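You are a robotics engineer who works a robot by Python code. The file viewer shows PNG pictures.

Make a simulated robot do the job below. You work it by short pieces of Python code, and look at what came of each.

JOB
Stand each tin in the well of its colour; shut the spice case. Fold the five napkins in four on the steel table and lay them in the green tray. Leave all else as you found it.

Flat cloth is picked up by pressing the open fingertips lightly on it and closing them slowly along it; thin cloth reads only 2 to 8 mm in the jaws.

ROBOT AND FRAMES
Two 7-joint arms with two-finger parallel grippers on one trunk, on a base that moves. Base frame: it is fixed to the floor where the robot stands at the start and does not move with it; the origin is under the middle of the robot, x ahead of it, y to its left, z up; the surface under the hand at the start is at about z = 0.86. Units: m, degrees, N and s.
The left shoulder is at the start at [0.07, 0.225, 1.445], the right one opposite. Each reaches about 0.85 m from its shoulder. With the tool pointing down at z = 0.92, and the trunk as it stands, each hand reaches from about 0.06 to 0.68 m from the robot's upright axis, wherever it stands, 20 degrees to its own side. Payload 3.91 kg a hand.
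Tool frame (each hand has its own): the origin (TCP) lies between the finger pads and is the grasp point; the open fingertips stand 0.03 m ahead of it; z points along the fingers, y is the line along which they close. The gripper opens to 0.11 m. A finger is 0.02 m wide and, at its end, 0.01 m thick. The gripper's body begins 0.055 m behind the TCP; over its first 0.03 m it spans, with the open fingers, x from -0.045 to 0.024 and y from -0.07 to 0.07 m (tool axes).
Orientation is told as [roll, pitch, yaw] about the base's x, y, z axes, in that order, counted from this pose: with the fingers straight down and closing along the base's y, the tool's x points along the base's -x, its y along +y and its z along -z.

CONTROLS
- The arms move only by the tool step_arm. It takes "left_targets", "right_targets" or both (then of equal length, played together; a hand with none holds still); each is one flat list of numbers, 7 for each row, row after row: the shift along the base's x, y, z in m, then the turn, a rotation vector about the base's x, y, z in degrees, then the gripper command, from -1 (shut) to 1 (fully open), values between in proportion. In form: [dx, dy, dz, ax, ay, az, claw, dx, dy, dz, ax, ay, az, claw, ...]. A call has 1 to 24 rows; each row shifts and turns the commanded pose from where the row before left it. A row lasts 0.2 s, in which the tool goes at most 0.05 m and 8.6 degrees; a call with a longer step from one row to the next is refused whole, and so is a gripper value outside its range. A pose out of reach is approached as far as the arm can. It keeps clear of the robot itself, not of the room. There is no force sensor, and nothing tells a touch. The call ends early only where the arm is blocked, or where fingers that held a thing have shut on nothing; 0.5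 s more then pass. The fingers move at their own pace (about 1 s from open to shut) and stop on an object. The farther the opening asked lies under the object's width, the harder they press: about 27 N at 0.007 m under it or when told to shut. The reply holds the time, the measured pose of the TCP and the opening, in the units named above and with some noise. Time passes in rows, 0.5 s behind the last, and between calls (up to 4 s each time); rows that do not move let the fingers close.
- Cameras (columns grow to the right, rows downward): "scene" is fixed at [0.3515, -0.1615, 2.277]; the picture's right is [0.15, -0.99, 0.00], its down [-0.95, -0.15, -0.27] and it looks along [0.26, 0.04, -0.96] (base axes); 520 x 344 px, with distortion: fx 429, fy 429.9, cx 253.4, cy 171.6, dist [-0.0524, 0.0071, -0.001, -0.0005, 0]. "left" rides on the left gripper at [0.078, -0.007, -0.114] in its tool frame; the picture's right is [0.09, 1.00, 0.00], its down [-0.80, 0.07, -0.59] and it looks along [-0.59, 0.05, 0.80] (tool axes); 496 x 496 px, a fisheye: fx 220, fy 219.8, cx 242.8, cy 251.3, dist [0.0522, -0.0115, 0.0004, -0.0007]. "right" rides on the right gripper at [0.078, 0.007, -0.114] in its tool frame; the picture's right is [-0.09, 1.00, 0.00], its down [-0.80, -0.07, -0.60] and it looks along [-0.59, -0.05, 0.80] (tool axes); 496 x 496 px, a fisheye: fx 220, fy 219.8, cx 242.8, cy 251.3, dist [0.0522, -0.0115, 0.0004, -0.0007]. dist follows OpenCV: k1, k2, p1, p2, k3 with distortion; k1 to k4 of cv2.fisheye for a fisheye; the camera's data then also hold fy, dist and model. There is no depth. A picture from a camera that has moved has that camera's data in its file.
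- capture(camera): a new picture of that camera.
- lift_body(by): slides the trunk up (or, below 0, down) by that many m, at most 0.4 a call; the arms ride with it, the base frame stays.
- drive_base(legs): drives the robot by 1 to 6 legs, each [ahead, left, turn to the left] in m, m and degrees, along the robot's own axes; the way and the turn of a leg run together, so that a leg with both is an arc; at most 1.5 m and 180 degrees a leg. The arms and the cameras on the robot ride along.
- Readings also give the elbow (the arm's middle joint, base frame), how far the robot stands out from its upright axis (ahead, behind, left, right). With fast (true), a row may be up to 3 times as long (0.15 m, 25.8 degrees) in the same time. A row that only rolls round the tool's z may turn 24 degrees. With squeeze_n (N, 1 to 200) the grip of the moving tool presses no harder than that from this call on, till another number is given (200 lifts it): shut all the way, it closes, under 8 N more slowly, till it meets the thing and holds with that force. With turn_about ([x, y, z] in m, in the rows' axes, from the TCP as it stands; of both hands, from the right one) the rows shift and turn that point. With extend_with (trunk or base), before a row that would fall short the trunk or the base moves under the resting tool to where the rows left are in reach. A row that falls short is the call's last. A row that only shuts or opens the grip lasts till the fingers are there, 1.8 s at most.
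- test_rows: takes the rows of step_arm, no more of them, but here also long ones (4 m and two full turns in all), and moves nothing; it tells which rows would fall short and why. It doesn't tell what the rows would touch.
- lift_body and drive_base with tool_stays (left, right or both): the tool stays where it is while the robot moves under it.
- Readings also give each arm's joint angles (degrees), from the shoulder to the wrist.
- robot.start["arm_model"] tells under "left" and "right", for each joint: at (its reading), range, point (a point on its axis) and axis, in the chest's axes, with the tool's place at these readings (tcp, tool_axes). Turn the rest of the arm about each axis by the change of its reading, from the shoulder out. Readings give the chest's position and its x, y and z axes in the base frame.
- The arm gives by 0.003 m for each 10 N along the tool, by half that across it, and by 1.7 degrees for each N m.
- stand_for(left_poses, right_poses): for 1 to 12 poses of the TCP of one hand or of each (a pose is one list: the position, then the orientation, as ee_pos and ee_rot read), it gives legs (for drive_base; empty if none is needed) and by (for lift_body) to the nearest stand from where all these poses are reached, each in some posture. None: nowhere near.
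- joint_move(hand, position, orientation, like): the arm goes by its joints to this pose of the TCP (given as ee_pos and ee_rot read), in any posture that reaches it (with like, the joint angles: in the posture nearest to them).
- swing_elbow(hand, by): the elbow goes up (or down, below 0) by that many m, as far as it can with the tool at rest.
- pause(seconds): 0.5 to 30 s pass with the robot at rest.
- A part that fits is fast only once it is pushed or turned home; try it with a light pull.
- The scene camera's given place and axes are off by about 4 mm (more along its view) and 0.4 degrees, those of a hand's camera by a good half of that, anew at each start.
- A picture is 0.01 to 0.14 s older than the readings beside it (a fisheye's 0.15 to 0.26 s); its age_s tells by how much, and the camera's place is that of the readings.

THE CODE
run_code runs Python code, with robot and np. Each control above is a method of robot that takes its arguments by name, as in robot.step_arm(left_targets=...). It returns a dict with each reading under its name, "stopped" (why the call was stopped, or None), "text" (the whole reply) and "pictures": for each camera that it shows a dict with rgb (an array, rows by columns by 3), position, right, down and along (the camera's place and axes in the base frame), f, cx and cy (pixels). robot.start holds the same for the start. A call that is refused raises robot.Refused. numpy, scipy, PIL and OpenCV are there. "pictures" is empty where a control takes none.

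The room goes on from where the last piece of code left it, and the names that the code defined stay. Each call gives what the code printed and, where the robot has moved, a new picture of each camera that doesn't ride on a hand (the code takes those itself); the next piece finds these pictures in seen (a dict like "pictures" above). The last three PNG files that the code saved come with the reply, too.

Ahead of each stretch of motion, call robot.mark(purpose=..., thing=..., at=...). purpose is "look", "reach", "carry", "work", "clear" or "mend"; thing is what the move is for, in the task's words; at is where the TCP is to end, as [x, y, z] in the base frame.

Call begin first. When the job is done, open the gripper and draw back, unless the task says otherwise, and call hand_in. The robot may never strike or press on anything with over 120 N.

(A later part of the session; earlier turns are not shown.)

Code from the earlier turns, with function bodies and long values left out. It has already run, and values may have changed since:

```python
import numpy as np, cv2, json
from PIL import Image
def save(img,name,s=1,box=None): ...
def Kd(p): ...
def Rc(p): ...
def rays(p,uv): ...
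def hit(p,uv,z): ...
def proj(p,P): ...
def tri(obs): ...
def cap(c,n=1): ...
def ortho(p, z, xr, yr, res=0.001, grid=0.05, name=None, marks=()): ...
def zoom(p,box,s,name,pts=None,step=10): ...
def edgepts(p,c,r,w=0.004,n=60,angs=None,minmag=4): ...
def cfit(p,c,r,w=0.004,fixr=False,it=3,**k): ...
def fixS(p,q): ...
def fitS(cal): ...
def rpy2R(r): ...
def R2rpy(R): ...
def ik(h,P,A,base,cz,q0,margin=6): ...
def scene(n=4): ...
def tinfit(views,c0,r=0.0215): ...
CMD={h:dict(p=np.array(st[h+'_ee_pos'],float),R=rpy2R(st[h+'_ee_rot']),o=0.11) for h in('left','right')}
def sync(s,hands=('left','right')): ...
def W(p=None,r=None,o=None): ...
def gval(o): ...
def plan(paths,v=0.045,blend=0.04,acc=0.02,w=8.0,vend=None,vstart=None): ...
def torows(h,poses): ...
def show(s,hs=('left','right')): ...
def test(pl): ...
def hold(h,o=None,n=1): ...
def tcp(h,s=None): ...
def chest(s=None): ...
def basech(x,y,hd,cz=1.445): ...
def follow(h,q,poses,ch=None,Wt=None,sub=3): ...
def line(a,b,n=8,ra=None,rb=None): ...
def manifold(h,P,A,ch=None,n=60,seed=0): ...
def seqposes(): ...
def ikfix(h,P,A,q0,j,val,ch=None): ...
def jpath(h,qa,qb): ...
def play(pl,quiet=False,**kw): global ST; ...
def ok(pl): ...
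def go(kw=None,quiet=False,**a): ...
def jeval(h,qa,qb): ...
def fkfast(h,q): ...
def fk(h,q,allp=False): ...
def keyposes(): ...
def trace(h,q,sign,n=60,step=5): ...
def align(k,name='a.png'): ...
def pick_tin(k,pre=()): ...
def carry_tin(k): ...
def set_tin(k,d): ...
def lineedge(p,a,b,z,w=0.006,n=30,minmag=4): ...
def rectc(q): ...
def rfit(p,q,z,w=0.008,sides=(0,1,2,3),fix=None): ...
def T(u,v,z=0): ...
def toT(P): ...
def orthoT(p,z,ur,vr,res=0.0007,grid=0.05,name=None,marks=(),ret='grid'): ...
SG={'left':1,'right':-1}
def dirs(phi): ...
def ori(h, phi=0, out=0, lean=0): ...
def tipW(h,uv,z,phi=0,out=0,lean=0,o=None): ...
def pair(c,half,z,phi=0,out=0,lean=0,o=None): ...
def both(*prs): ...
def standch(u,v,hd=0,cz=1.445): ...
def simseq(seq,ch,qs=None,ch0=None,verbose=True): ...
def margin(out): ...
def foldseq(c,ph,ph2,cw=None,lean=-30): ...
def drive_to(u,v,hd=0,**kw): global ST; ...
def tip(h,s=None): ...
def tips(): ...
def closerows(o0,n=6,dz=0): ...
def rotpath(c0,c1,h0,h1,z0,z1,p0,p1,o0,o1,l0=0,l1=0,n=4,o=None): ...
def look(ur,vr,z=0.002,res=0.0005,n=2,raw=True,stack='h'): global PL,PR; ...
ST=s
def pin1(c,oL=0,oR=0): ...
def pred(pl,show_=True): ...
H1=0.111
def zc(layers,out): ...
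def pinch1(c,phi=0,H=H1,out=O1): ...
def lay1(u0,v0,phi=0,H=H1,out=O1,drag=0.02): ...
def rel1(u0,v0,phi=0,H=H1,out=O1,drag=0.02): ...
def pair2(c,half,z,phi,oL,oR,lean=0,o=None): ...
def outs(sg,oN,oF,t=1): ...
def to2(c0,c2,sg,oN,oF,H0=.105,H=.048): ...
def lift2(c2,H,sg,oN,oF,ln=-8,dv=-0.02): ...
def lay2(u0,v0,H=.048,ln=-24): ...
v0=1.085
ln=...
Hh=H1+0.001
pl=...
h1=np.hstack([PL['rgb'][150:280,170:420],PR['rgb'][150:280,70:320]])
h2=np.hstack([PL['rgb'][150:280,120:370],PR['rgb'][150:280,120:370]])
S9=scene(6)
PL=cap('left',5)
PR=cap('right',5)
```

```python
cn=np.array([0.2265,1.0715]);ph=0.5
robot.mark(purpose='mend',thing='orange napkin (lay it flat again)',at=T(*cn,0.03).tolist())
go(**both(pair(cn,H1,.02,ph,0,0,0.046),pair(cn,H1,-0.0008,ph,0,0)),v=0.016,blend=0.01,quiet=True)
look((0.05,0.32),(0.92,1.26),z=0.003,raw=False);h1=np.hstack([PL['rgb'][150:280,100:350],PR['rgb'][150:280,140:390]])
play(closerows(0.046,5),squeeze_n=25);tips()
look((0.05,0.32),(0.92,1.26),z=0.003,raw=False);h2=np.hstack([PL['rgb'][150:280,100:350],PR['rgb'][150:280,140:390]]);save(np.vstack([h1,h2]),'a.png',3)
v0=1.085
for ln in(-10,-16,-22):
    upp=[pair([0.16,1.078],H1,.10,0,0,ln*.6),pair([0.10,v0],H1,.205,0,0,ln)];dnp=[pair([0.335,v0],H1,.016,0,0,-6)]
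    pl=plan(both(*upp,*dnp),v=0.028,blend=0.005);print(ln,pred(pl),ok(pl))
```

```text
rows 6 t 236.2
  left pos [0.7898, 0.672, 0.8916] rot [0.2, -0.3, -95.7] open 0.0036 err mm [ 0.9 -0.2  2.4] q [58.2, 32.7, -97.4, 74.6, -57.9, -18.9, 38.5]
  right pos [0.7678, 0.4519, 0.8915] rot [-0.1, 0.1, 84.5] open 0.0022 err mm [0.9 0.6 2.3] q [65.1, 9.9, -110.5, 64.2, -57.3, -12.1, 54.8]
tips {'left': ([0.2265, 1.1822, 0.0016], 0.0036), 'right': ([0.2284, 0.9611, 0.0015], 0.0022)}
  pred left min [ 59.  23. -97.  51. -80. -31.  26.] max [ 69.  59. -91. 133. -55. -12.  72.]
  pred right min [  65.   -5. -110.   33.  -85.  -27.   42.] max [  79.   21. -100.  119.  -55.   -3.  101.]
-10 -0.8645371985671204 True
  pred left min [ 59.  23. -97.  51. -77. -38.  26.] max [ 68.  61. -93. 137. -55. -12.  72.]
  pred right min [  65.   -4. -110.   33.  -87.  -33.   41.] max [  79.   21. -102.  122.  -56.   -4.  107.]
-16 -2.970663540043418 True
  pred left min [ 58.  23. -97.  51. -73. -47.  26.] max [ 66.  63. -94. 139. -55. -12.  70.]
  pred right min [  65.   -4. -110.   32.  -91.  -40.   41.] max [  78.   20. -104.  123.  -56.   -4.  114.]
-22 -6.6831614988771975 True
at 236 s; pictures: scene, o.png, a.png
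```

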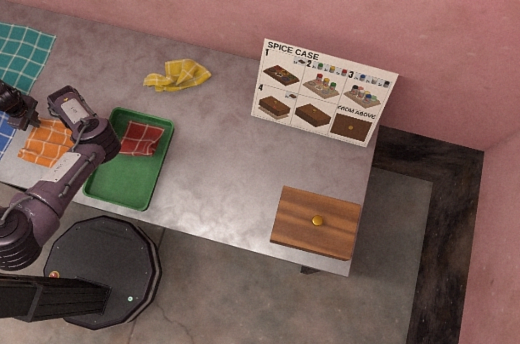

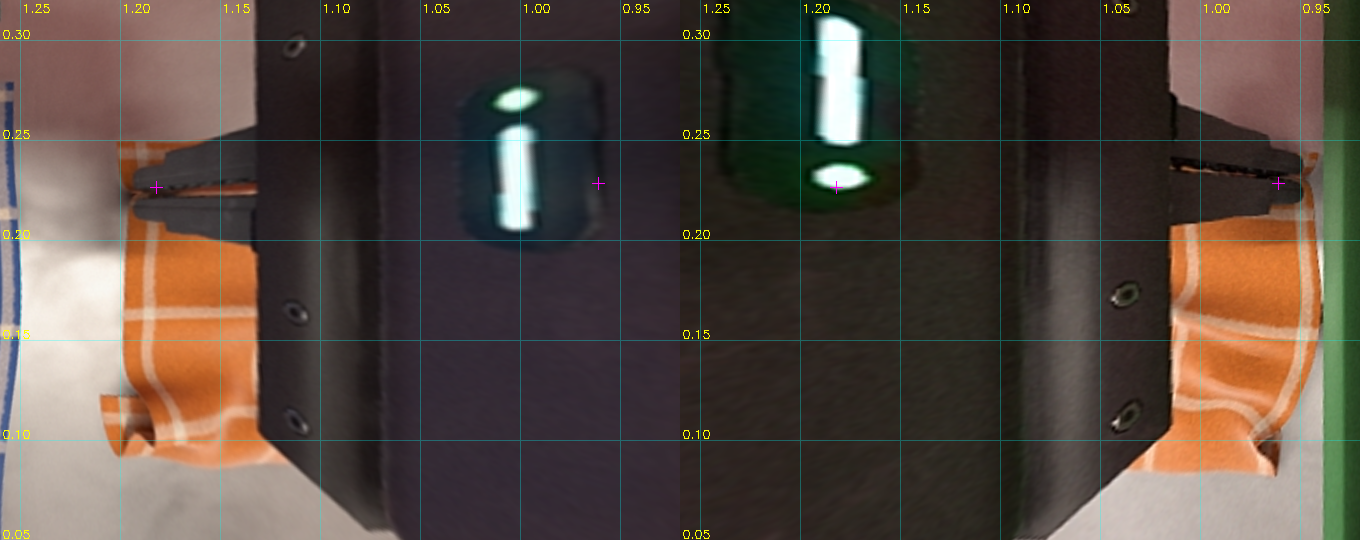

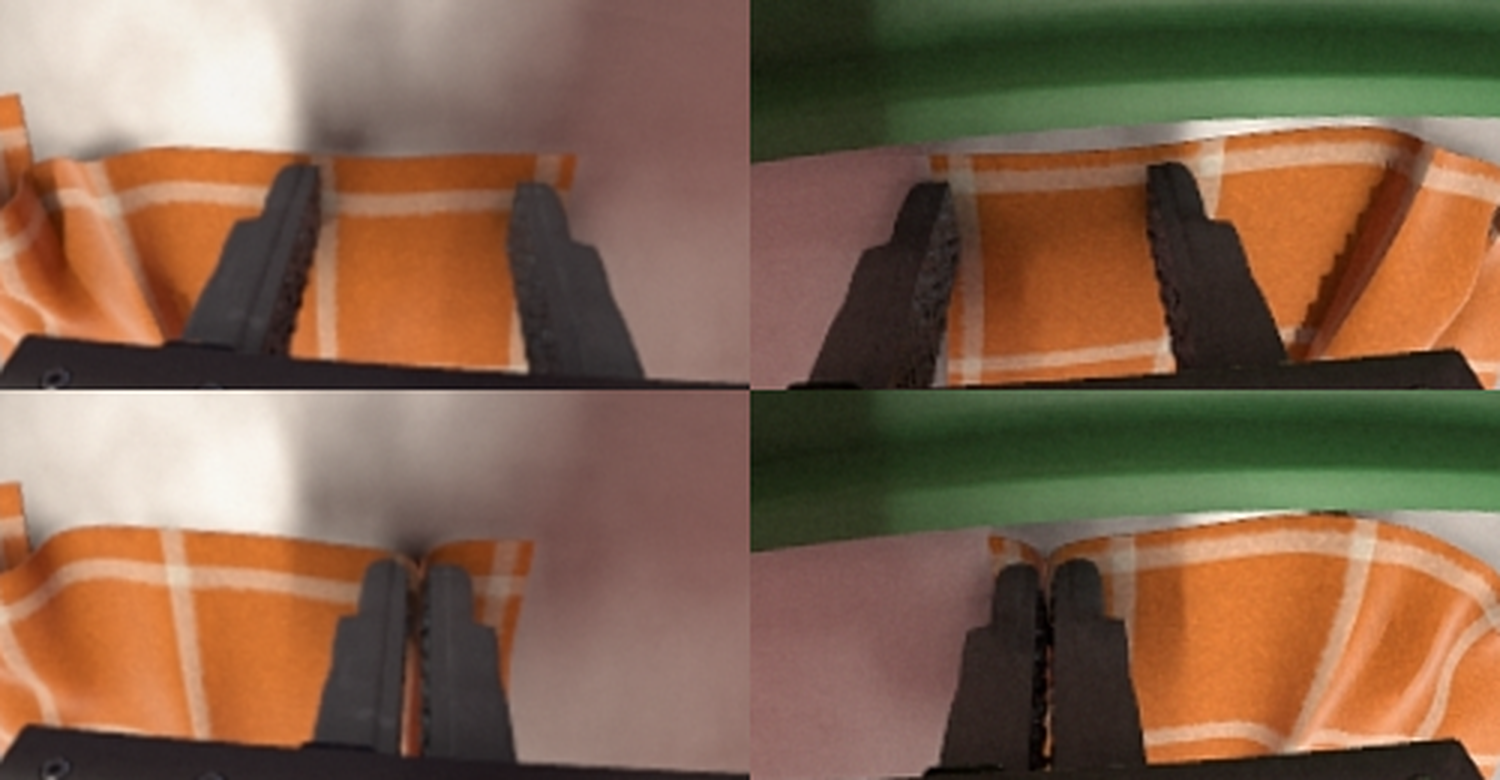

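```python
pl=plan(both(pair([0.26,1.076],H1,.045,0,0,-3),pair([0.335,1.082],H1,.014,0,0,-4)),v=0.018,blend=0.015);print(pred(pl));assert ok(pl);play(pl);tips()
look((0.05,0.38),(0.92,1.26),z=0.003);S9=scene(3);orthoT(S9,0.004,(0.05,0.38),(0.92,1.26),0.0005,name='a.png');
```

```text
pred left min [ 59.  20. -98.  47. -61. -18.  26.] max [ 63.  33. -96.  75. -57.  -9.  38.]
  pred right min [  65.   -8. -113.   27.  -60.  -12.   41.] max [  69.   10. -109.   65.  -56.    2.   56.]
23.142950559390513
rows 9 t 239.2
  left pos [0.898, 0.6711, 0.9033] rot [3.9, 0.0, -96.2] open 0.0022 err mm [ 1.2  0.  -0.6] q [63.1, 21.1, -97.7, 49.5, -56.8, -10.0, 27.4]
  right pos [0.8742, 0.4501, 0.905] rot [-3.8, -0.1, 84.0] open 0.0022 err mm [ 1.4 -0.3  1.1] q [66.1, -4.8, -112.2, 32.2, -56.3, 0.2, 42.6]
tips {'left': ([0.3361, 1.1932, 0.0134], 0.0022), 'right': ([0.3363, 0.9709, 0.0151], 0.0022)}
at 239 s; pictures: scene, o.png, h.png, a.png
```

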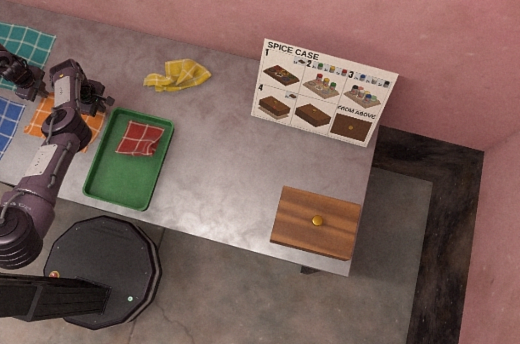

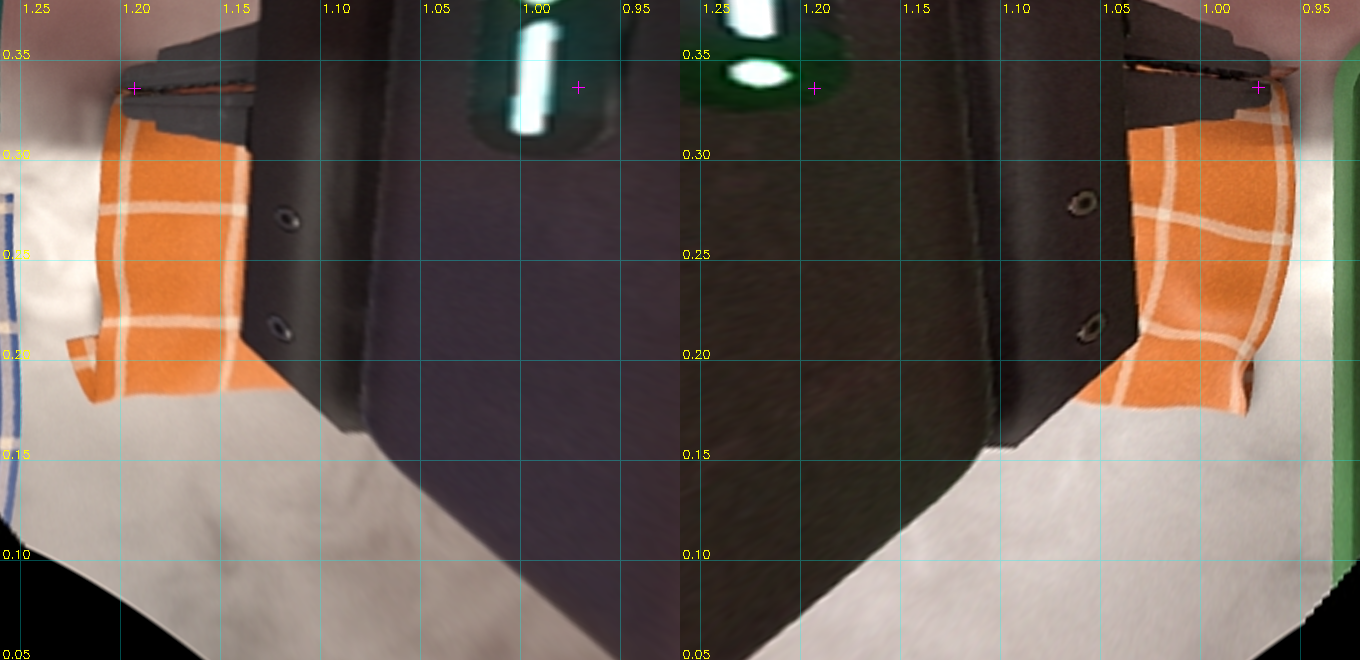

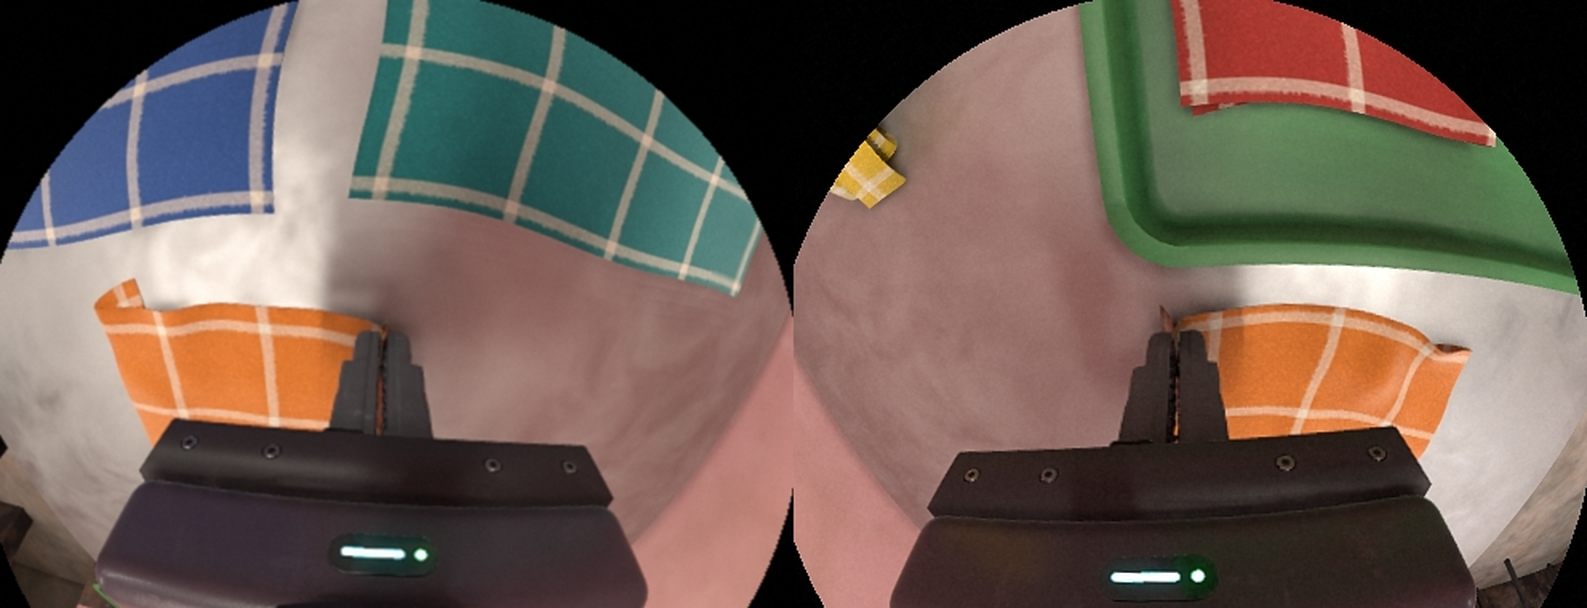

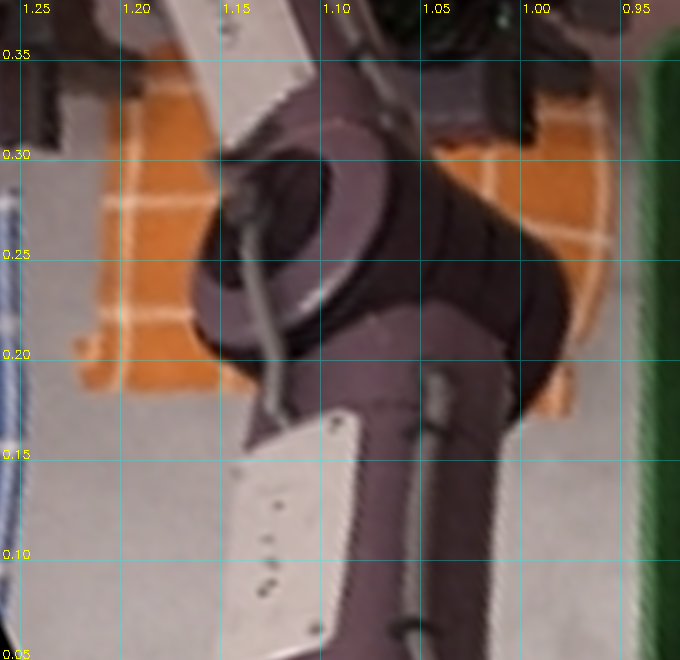

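```python
play({h:hold(h,0.03,1) for h in SG},quiet=True)
cm=np.array([0.2685,1.083]);ph=-4.5
pl=plan(both(pair([0.342,1.082],H1,.055,0,0,-4,0.04),pair(cm+[0.01,0],H1,.055,ph,0,0,0.046),pair(cm,H1,.035,ph,0,0,0.046)),v=0.022,blend=0.012);print(pred(pl));assert ok(pl);play(pl);tips()
look((0.12,0.42),(0.92,1.26),z=0.003)
```

```text
pred left min [ 64.  22. -97.  51. -64. -13.  28.] max [ 67.  29. -96.  66. -59. -10.  31.]
  pred right min [  68.   -4. -112.   33.  -64.   -9.   43.] max [  71.    7. -106.   59.  -58.    0.   58.]
19.717300011889876
rows 7 t 243.1
  left pos [0.8422, 0.6779, 0.9253] rot [0.0, -0.2, -100.8] open 0.0452 err mm [0.7 0.2 0.3] q [64.5, 30.2, -97.9, 68.1, -62.1, -12.7, 31.6]
  right pos [0.8008, 0.4595, 0.9251] rot [0.1, -0.1, 79.3] open 0.0452 err mm [ 0.5 -0.1  0.1] q [68.7, 7.8, -108.0, 61.2, -61.6, -9.0, 59.2]
tips {'left': ([0.2779, 1.1938, 0.0353], 0.0452), 'right': ([0.2603, 0.9724, 0.0351], 0.0452)}
at 243 s; pictures: scene, o.png, h.png
```

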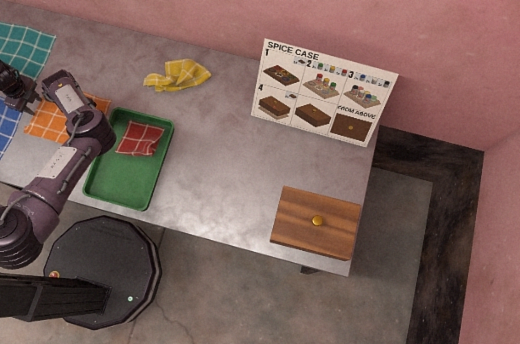

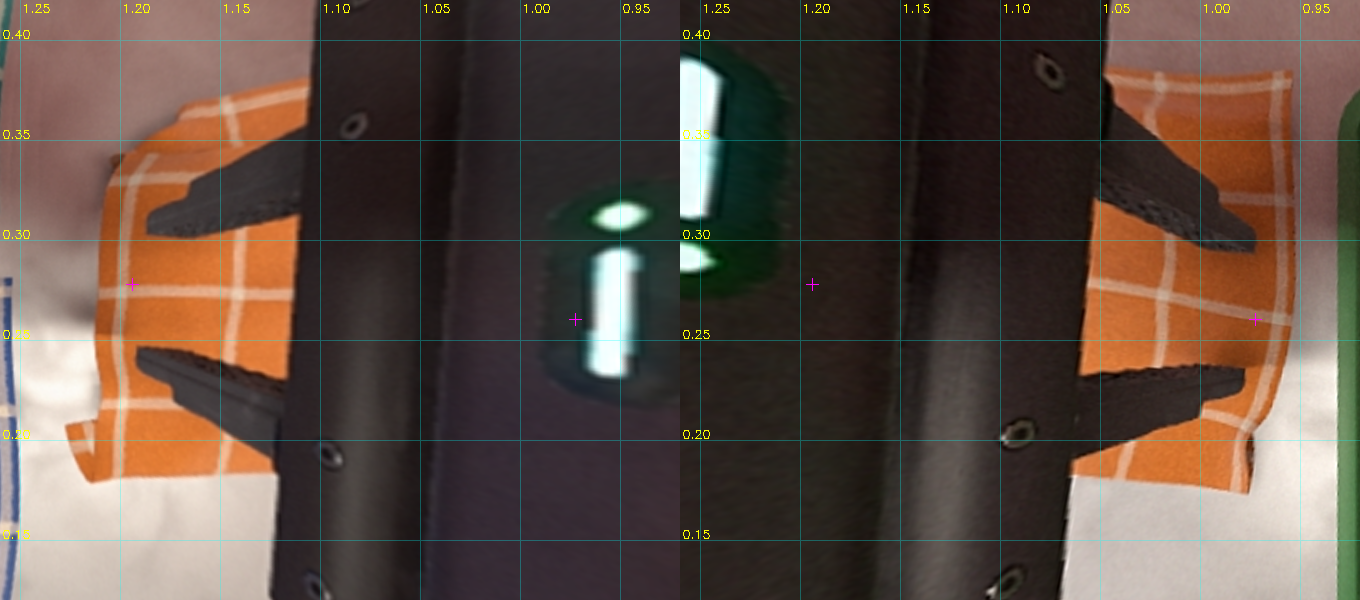

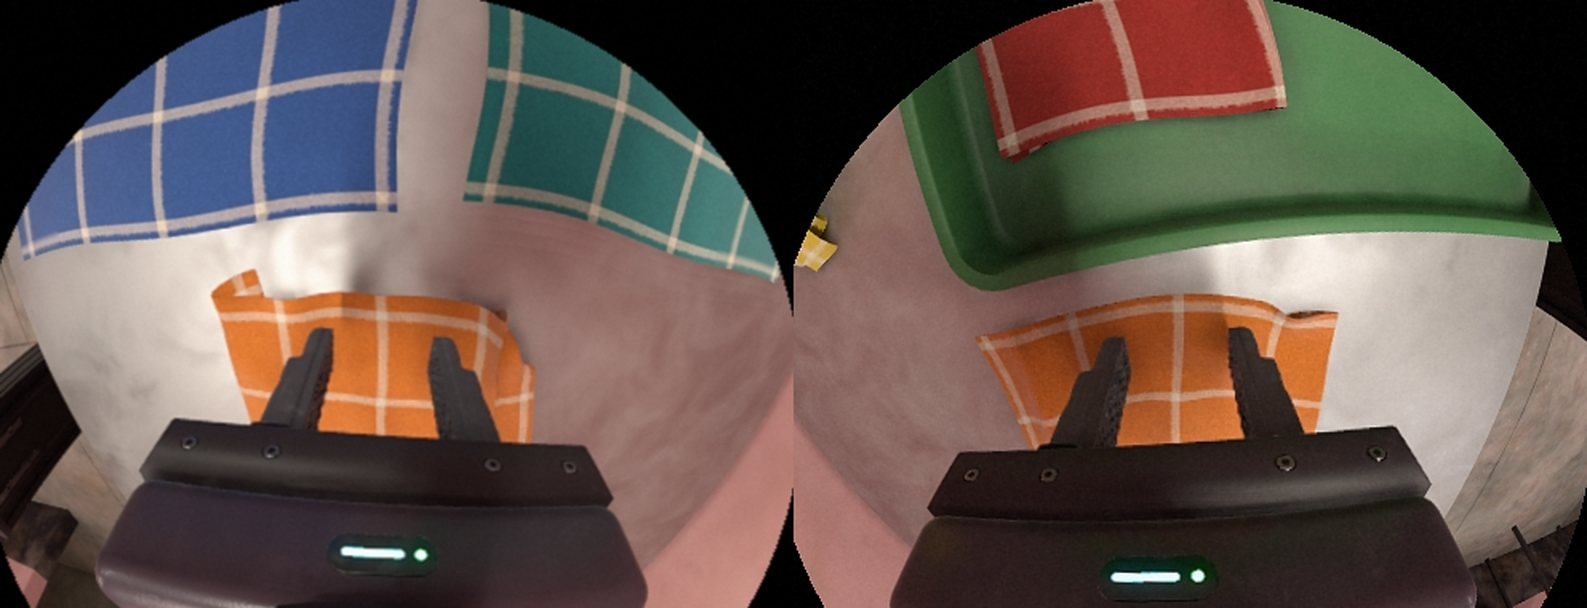

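```python
cm=np.array([0.2668,1.0825]);ph=-4.0
go(**both(pair(cm,H1+0.001,.012,ph,0,0),pair(cm,H1+0.001,-0.0008,ph,0,0)),v=0.014,blend=0.005,quiet=True)
play(closerows(0.046,5),squeeze_n=25);tips()
robot.mark(purpose='work',thing='orange napkin (first fold)',at=T(0.13,1.085,0.05).tolist())
pl=plan(both(pair(cm+[0.005,0],H1+0.001,.09,-2,0,0),pair([0.315,1.085],H1+0.002,.14,0,0,0)),v=0.028);print(pred(pl));assert ok(pl);play(pl);tips()
look((0.2,0.42),(0.92,1.26),z=0.003,raw=False);h2=np.hstack([PL['rgb'][120:280,150:340],PR['rgb'][120:280,150:340]]);save(h2,'a.png',4)
```

```text
rows 6 t 253.0
  left pos [0.8401, 0.6783, 0.8917] rot [0.1, 0.0, -100.4] open 0.0022 err mm [ 1.1 -0.3  2.5] q [61.3, 27.0, -98.8, 61.6, -58.2, -12.3, 28.7]
  right pos [0.8001, 0.4582, 0.8915] rot [0.0, -0.2, 79.8] open 0.0049 err mm [0.8 0.1 2.3] q [64.9, 4.8, -109.7, 53.7, -57.9, -8.0, 55.0]
tips {'left': ([0.2758, 1.1941, 0.0017], 0.0022), 'right': ([0.2598, 0.971, 0.0015], 0.0049)}
  pred left min [ 62.  28. -98.  63. -75. -13.  30.] max [ 74.  33. -92.  74. -60.  -9.  38.]
  pred right min [  66.    5. -109.   54.  -72.   -8.   53.] max [  80.    9. -104.   64.  -60.   -1.   58.]
8.650274518487947
rows 7 t 255.3
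  left pos [0.8808, 0.6783, 1.0301] rot [0.0, -0.2, -96.5] open 0.0022 err mm [1.3 0.3 0.1] q [74.5, 32.2, -92.6, 72.0, -75.2, -9.1, 38.4]
  right pos [0.8561, 0.4533, 1.0306] rot [-0.1, -0.1, 83.6] open 0.002 err mm [1.  0.  0.6] q [80.1, 7.8, -103.7, 61.1, -71.8, -1.7, 54.6]
tips {'left': ([0.3162, 1.1984, 0.1401], 0.0022), 'right': ([0.316, 0.9722, 0.1406], 0.002)}
at 257 s; pictures: scene, o.png, a.png
```

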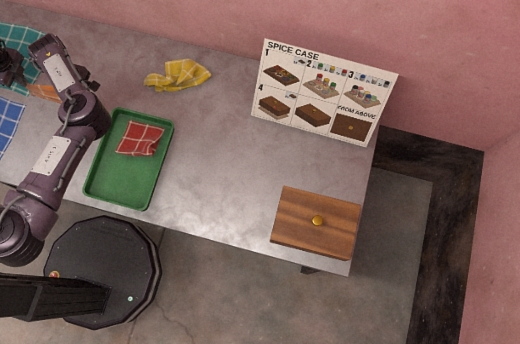

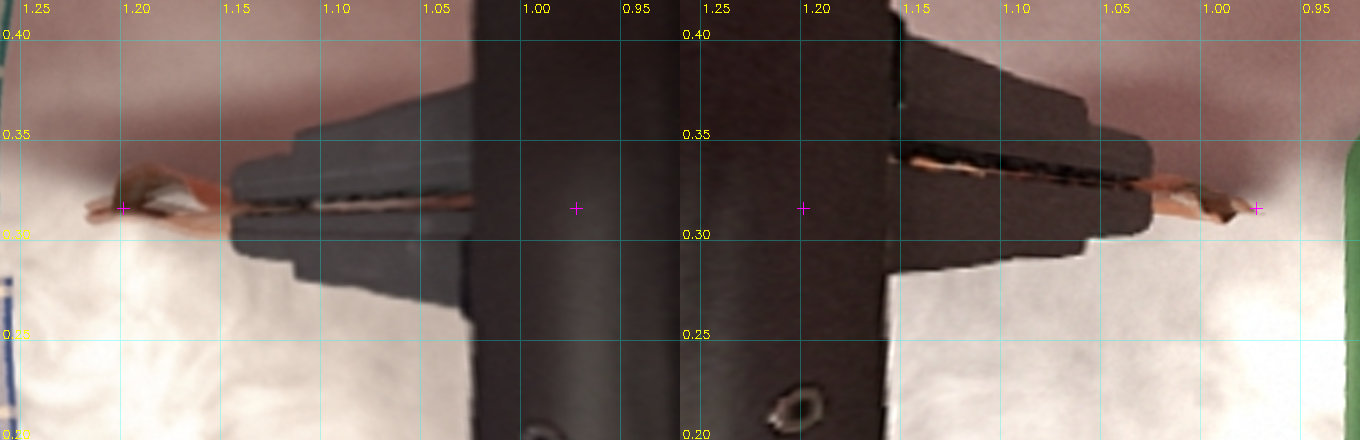

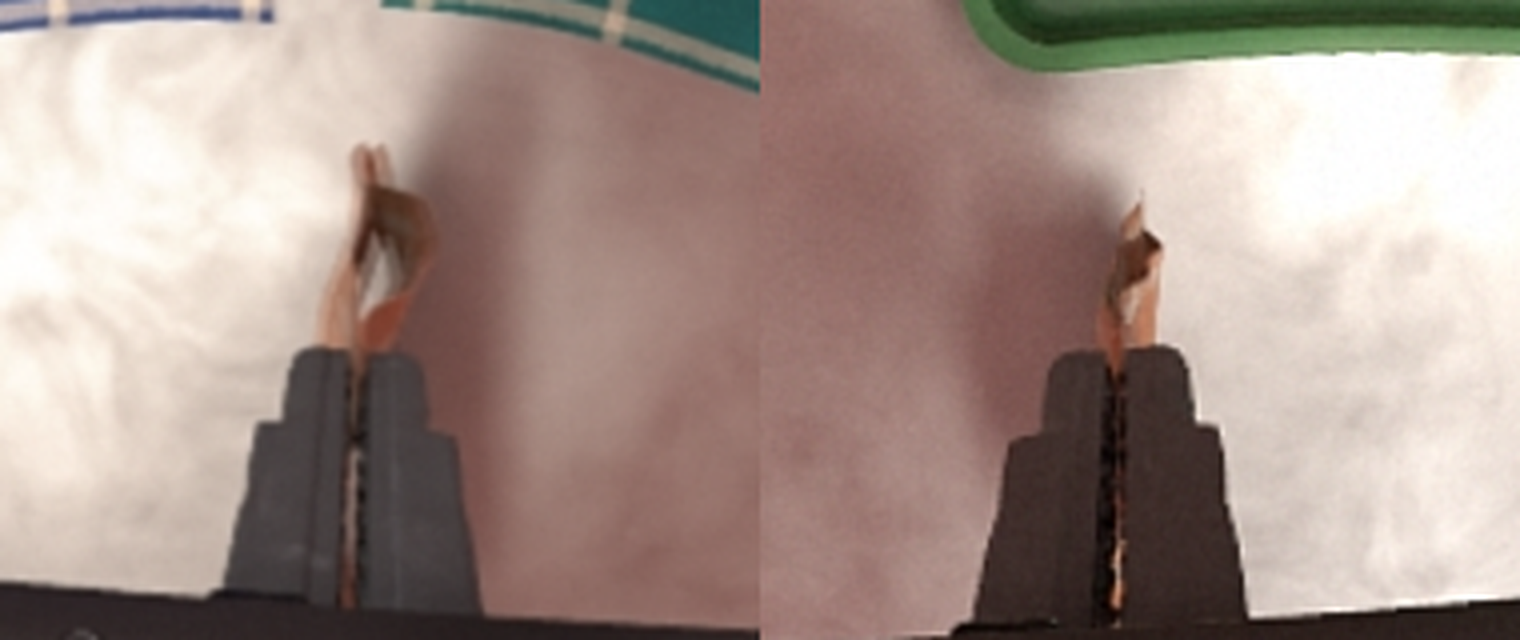

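```python
import inspect
tips()
```

```text
tips {'left': ([0.3162, 1.1984, 0.1401], 0.0022), 'right': ([0.316, 0.9722, 0.1406], 0.002)}
at 257 s; pictures: none, as the robot has not moved
```

```python
PL=cap('left',2);PR=cap('right',2)
save(np.hstack([PL['rgb'],PR['rgb']]),'h.png',1.7)
S=scene(3)
save(S['rgb'],'s.png',2.5)
```

```text
at 257 s; pictures: h.png, s.png
```

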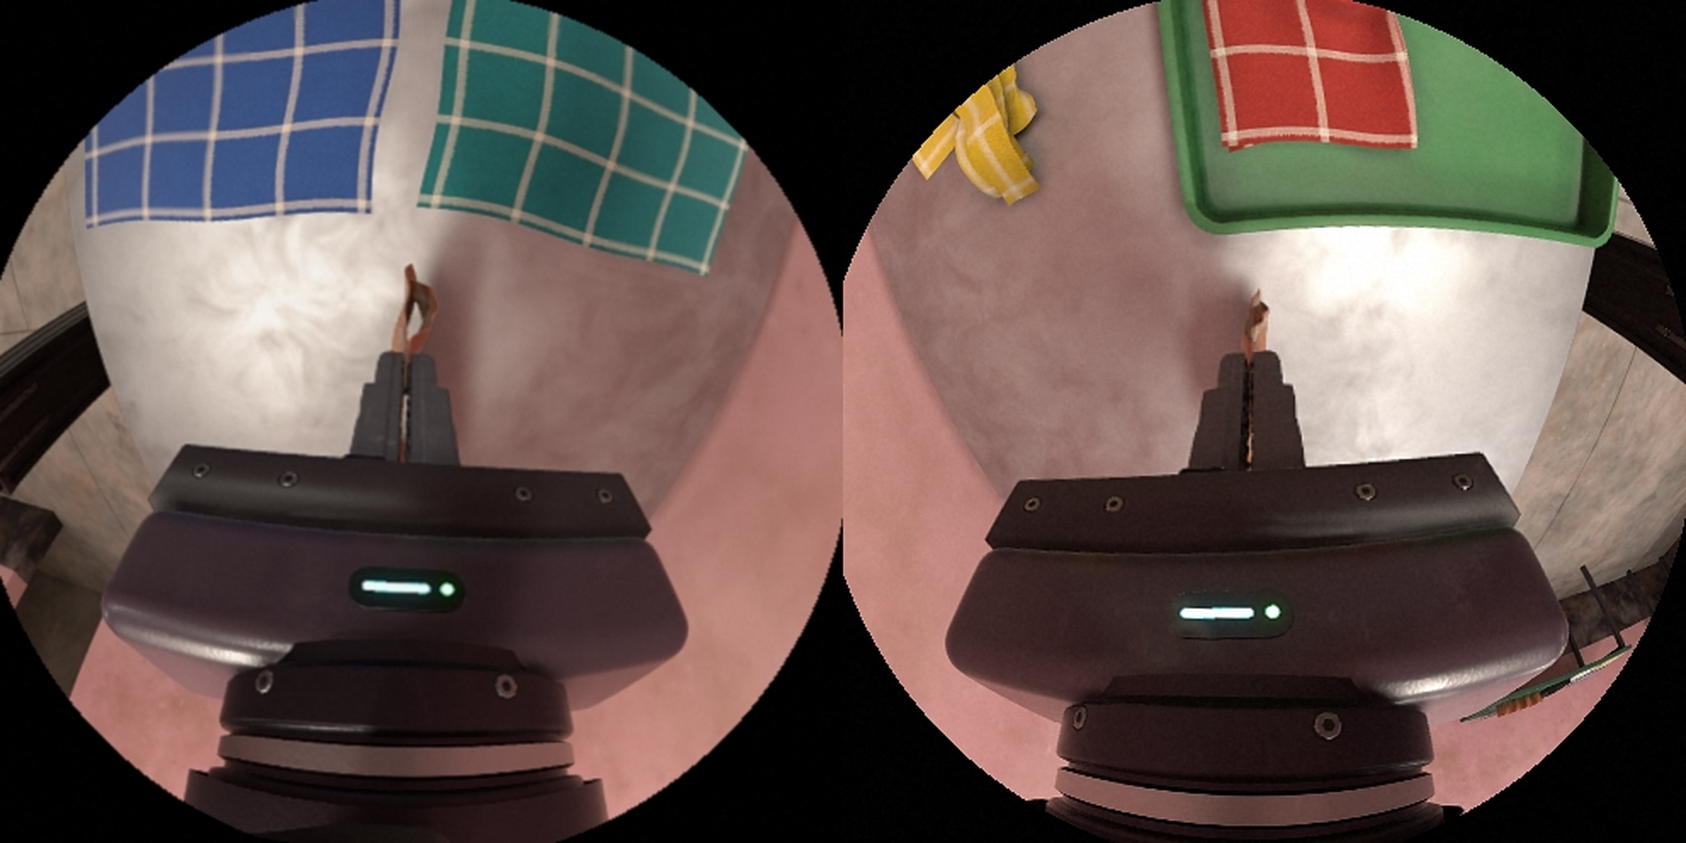

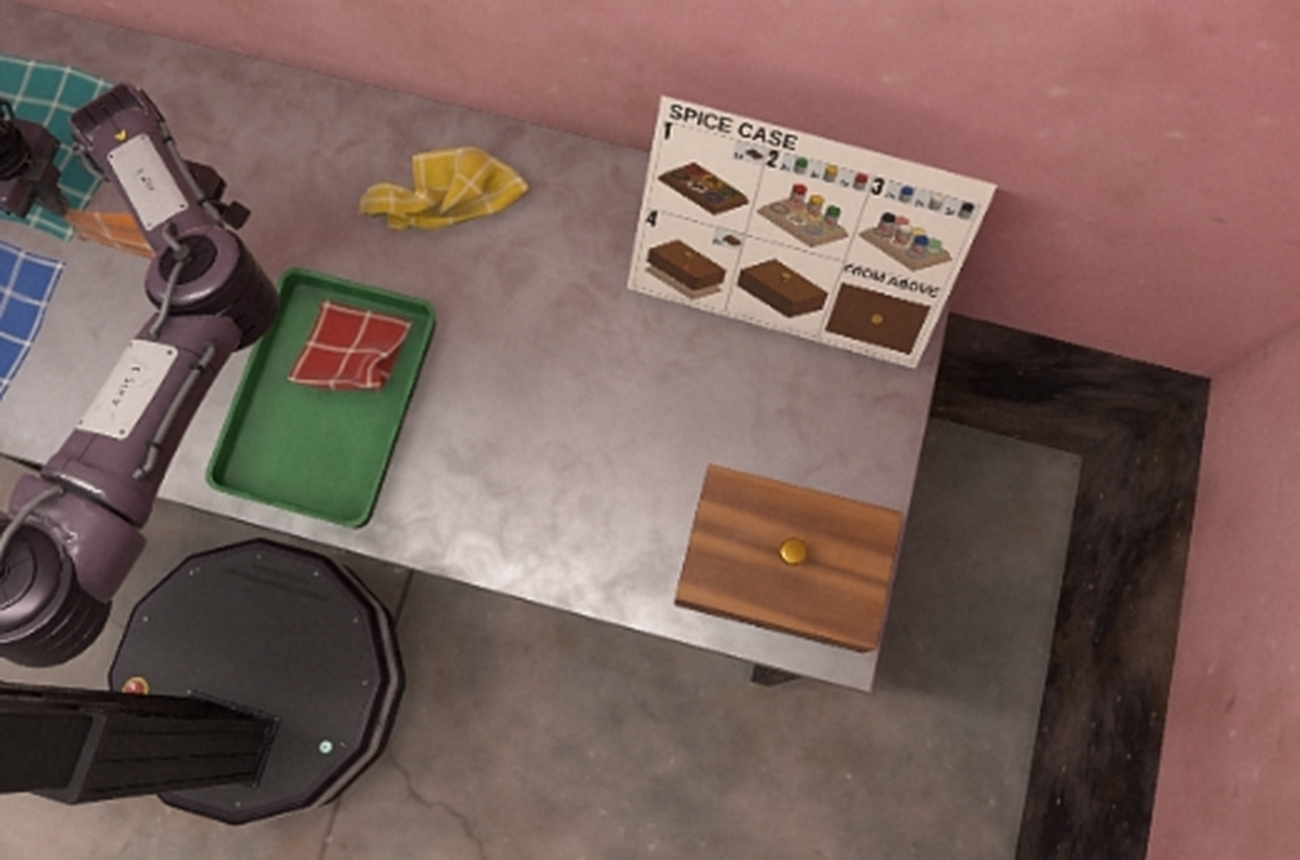

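```python
a=zoom(PL,(200,135,290,225),9,None);b=zoom(PR,(200,135,290,225),9,None)
Image.fromarray(np.hstack([a,b])).save('z.png')
```

```text
at 257 s; pictures: z.png
```

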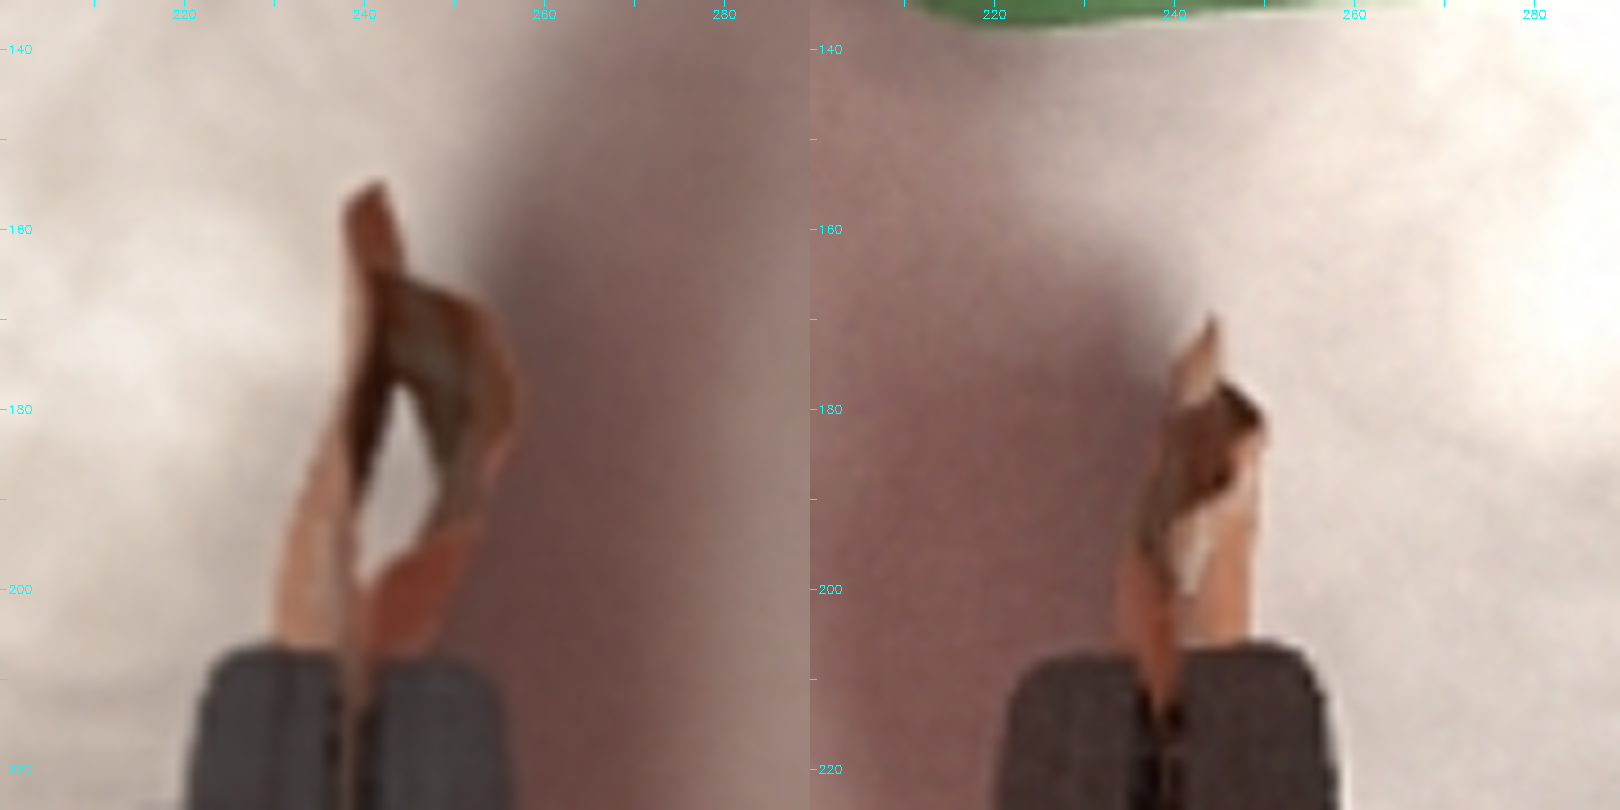

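```python
vl=1.085;Hh=0.113
robot.mark(purpose='work',thing='orange napkin (first fold)',at=[float(x) for x in T(0.13,vl+Hh,0.04)])
pl=plan(both(pair((0.305,vl),Hh,.116,0,0,-2),pair((0.235,vl),Hh,.093,0,0,-14),pair((0.18,vl),Hh,.055,0,0,-26),pair((0.132,vl),Hh,.015,0,0,-34)),v=0.022,blend=0.02)
print(ok(pl),pred(pl))
play(pl,True);tips()
look((0.05,0.35),(0.9,1.27),z=0.003)
```

```text
pred left min [  53.   33. -129.   73.  -72.  -55.    7.] max [ 73.  55. -93. 111.  20. -11.  44.]
  pred right min [  63.    8. -129.   61.  -70.  -65.   55.] max [  78.   18. -105.   98.  -38.   -3.   76.]
True 11.646368460074967
tips {'left': ([0.1325, 1.1986, 0.0146], 0.002), 'right': ([0.1328, 0.9716, 0.0155], 0.002)}
at 261 s; pictures: scene, o.png, h.png
```

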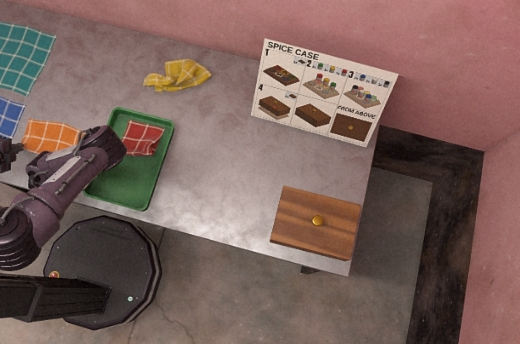

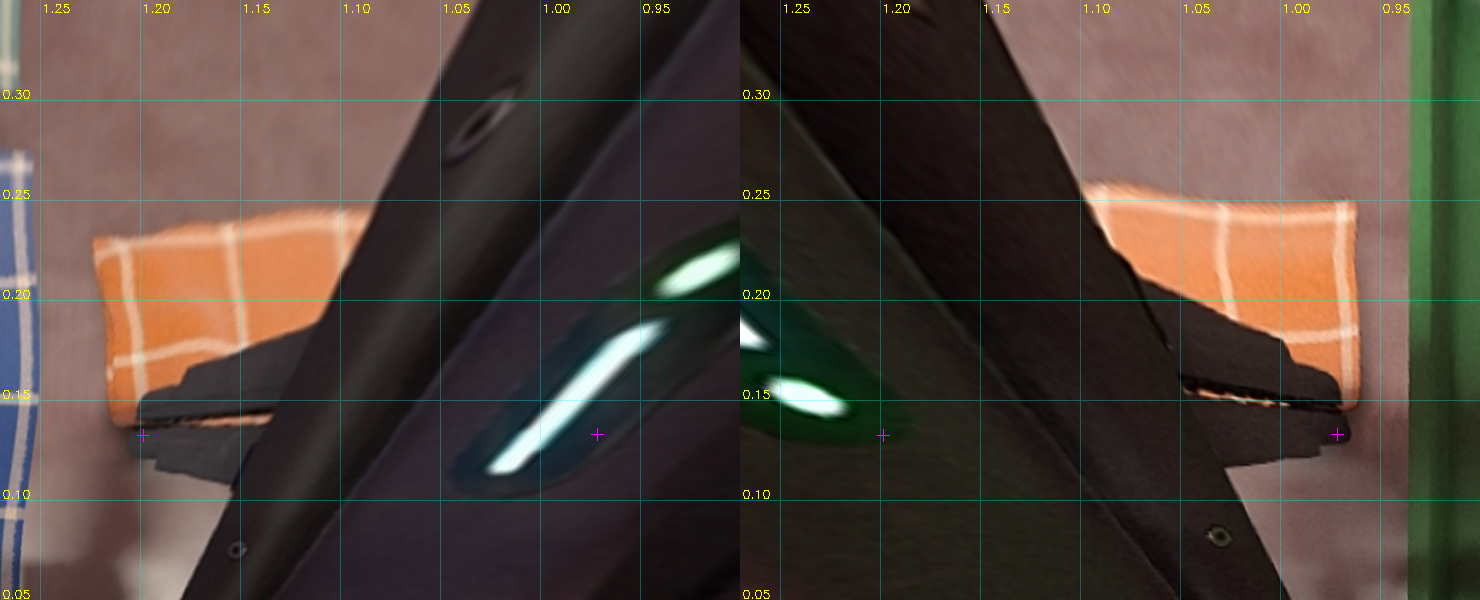

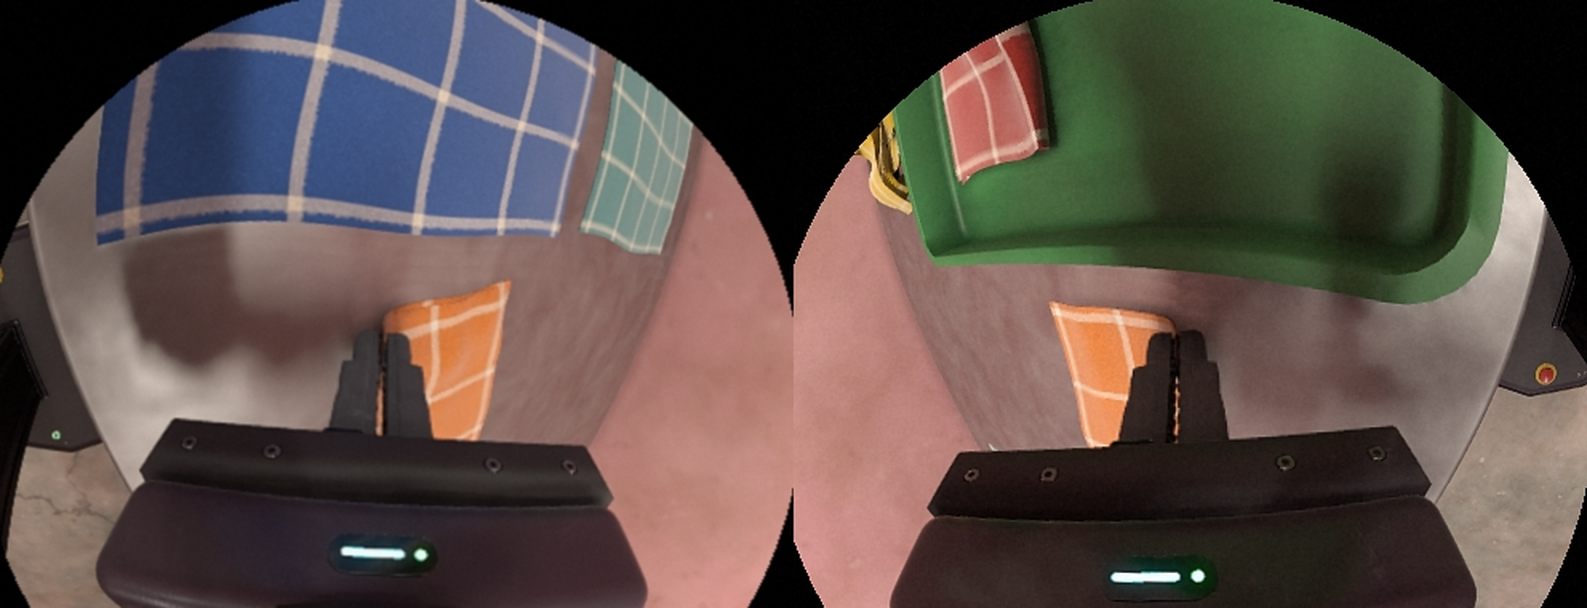

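```python
a=zoom(PL,(225,160,335,290),7,None);b=zoom(PR,(145,160,255,290),7,None)
Image.fromarray(np.hstack([a,b])).save('z.png')
S=scene(4);orthoT(S,0.003,(0.05,0.35),(0.9,1.27),0.0005,name='s.png')
```

```text
at 261 s; pictures: z.png, s.png
```

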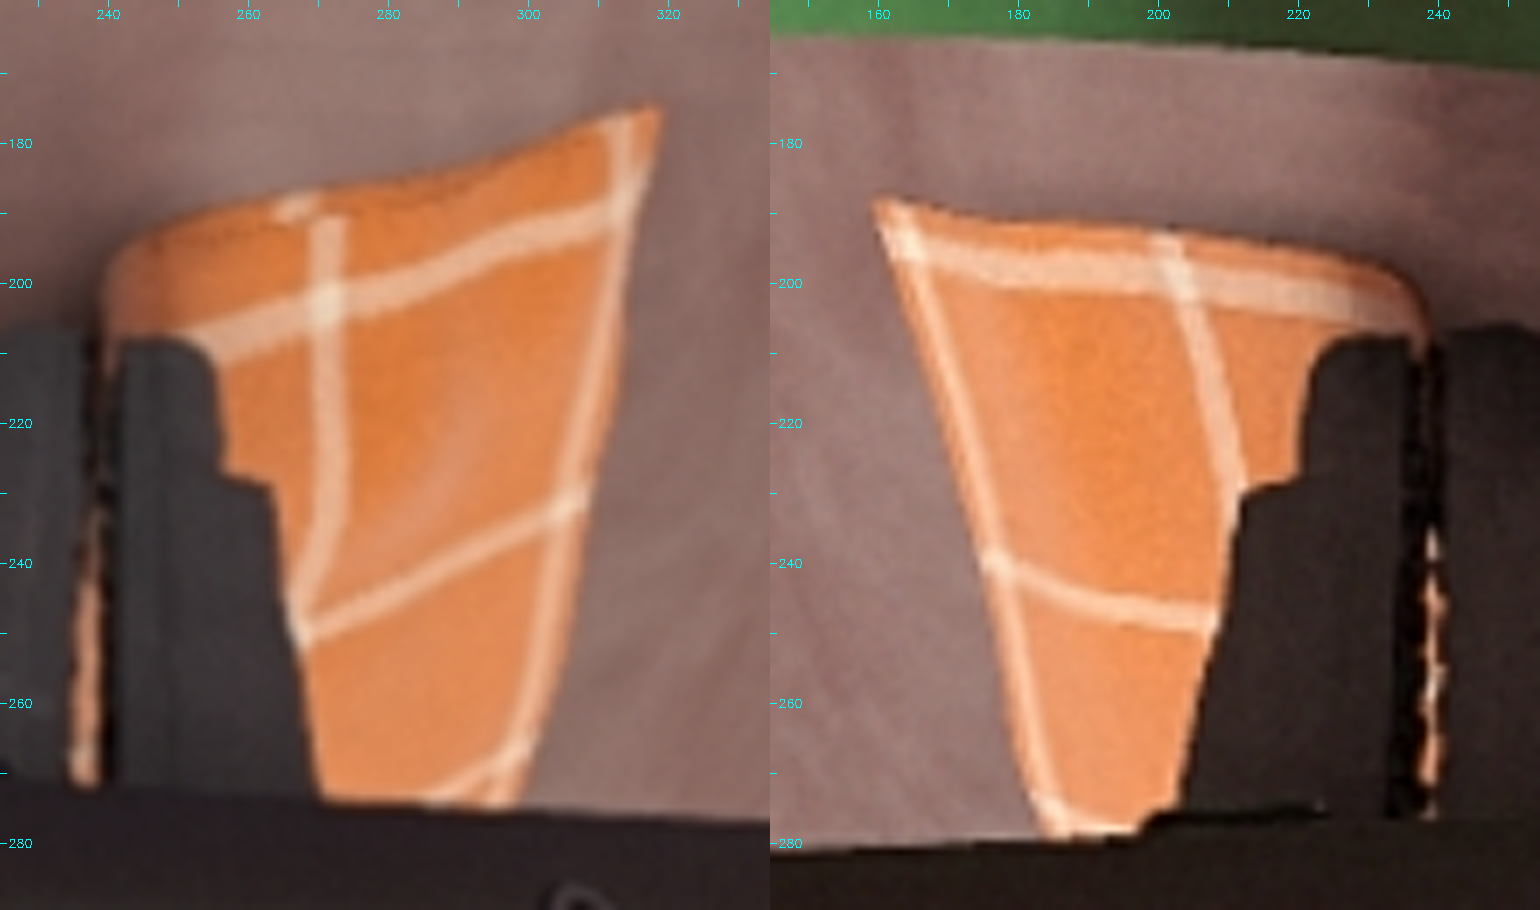

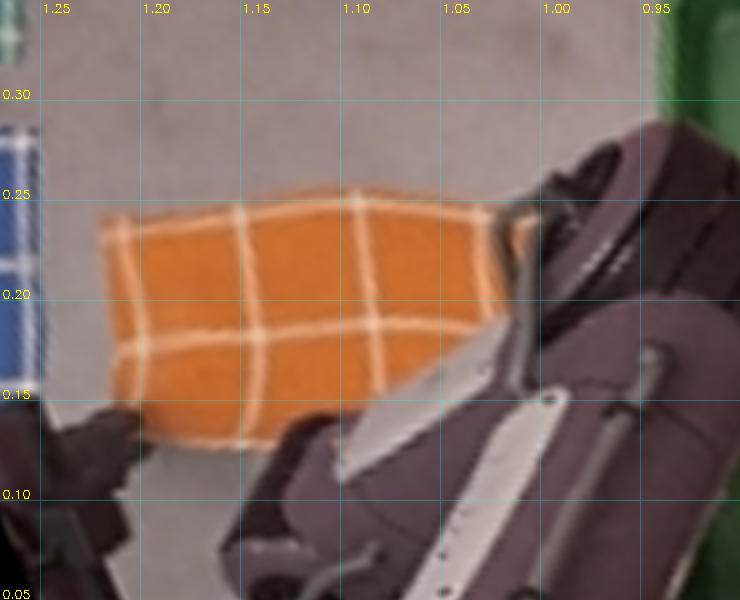

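```python
robot.mark(purpose='clear',thing='orange napkin',at=[float(x) for x in T(0.10,vl+0.105,0.08)])
play({h:hold(h,0.024,1) for h in SG},True)
c2=np.array([0.186,1.087])
pl=plan(both(pair((0.097,vl),Hh,.019,0,0,-34),pair((0.10,vl),.105,.055,0,0,-22,0.05),*to2((0.10,vl),c2,-1,14,14)),v=0.04,blend=0.02)
print(ok(pl),pred(pl))
```

```text
pred left min [  49.    6. -129.   53.  -65.  -57.  -39.] max [  72.   59. -101.  118.   25.   13.   25.]
  pred right min [  34.    4. -129.   77.  -63.  -67.   76.] max [ 61.  26. -76. 106. -39. -49. 136.]
True 18.875234402616968
at 262 s; pictures: scene
```

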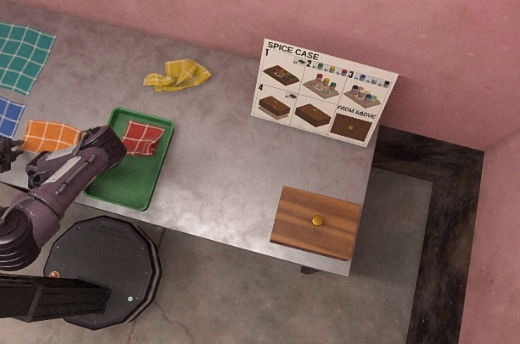

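```python
N=len(pl['left']);print(N)
# split the mark where the hands have risen
zs=[toT(q[0])[2] for q in pl['left']]
k=int(np.argmax(np.array(zs)>0.075))+1
robot.mark(purpose='reach',thing='orange napkin (second fold)',at=[float(x) for x in T(c2[0]+0.048,c2[1],0.03)])
play(pl,True);tips()
print(ST['left_joint angles'],ST['right_joint angles'])
look((0.08,0.30),(0.93,1.25),z=0.003,res=0.0004)
```

```text
17
tips {'left': ([0.2344, 1.087, 0.0397], 0.049), 'right': ([0.1384, 1.0866, 0.0406], 0.049)}
[69.3, 8.6, -108.9, 53.6, -69.9, 6.1, -42.8] [34.4, 4.2, -76.2, 78.7, -64.6, -66.9, 137.9]
at 266 s; pictures: scene, o.png, h.png
```

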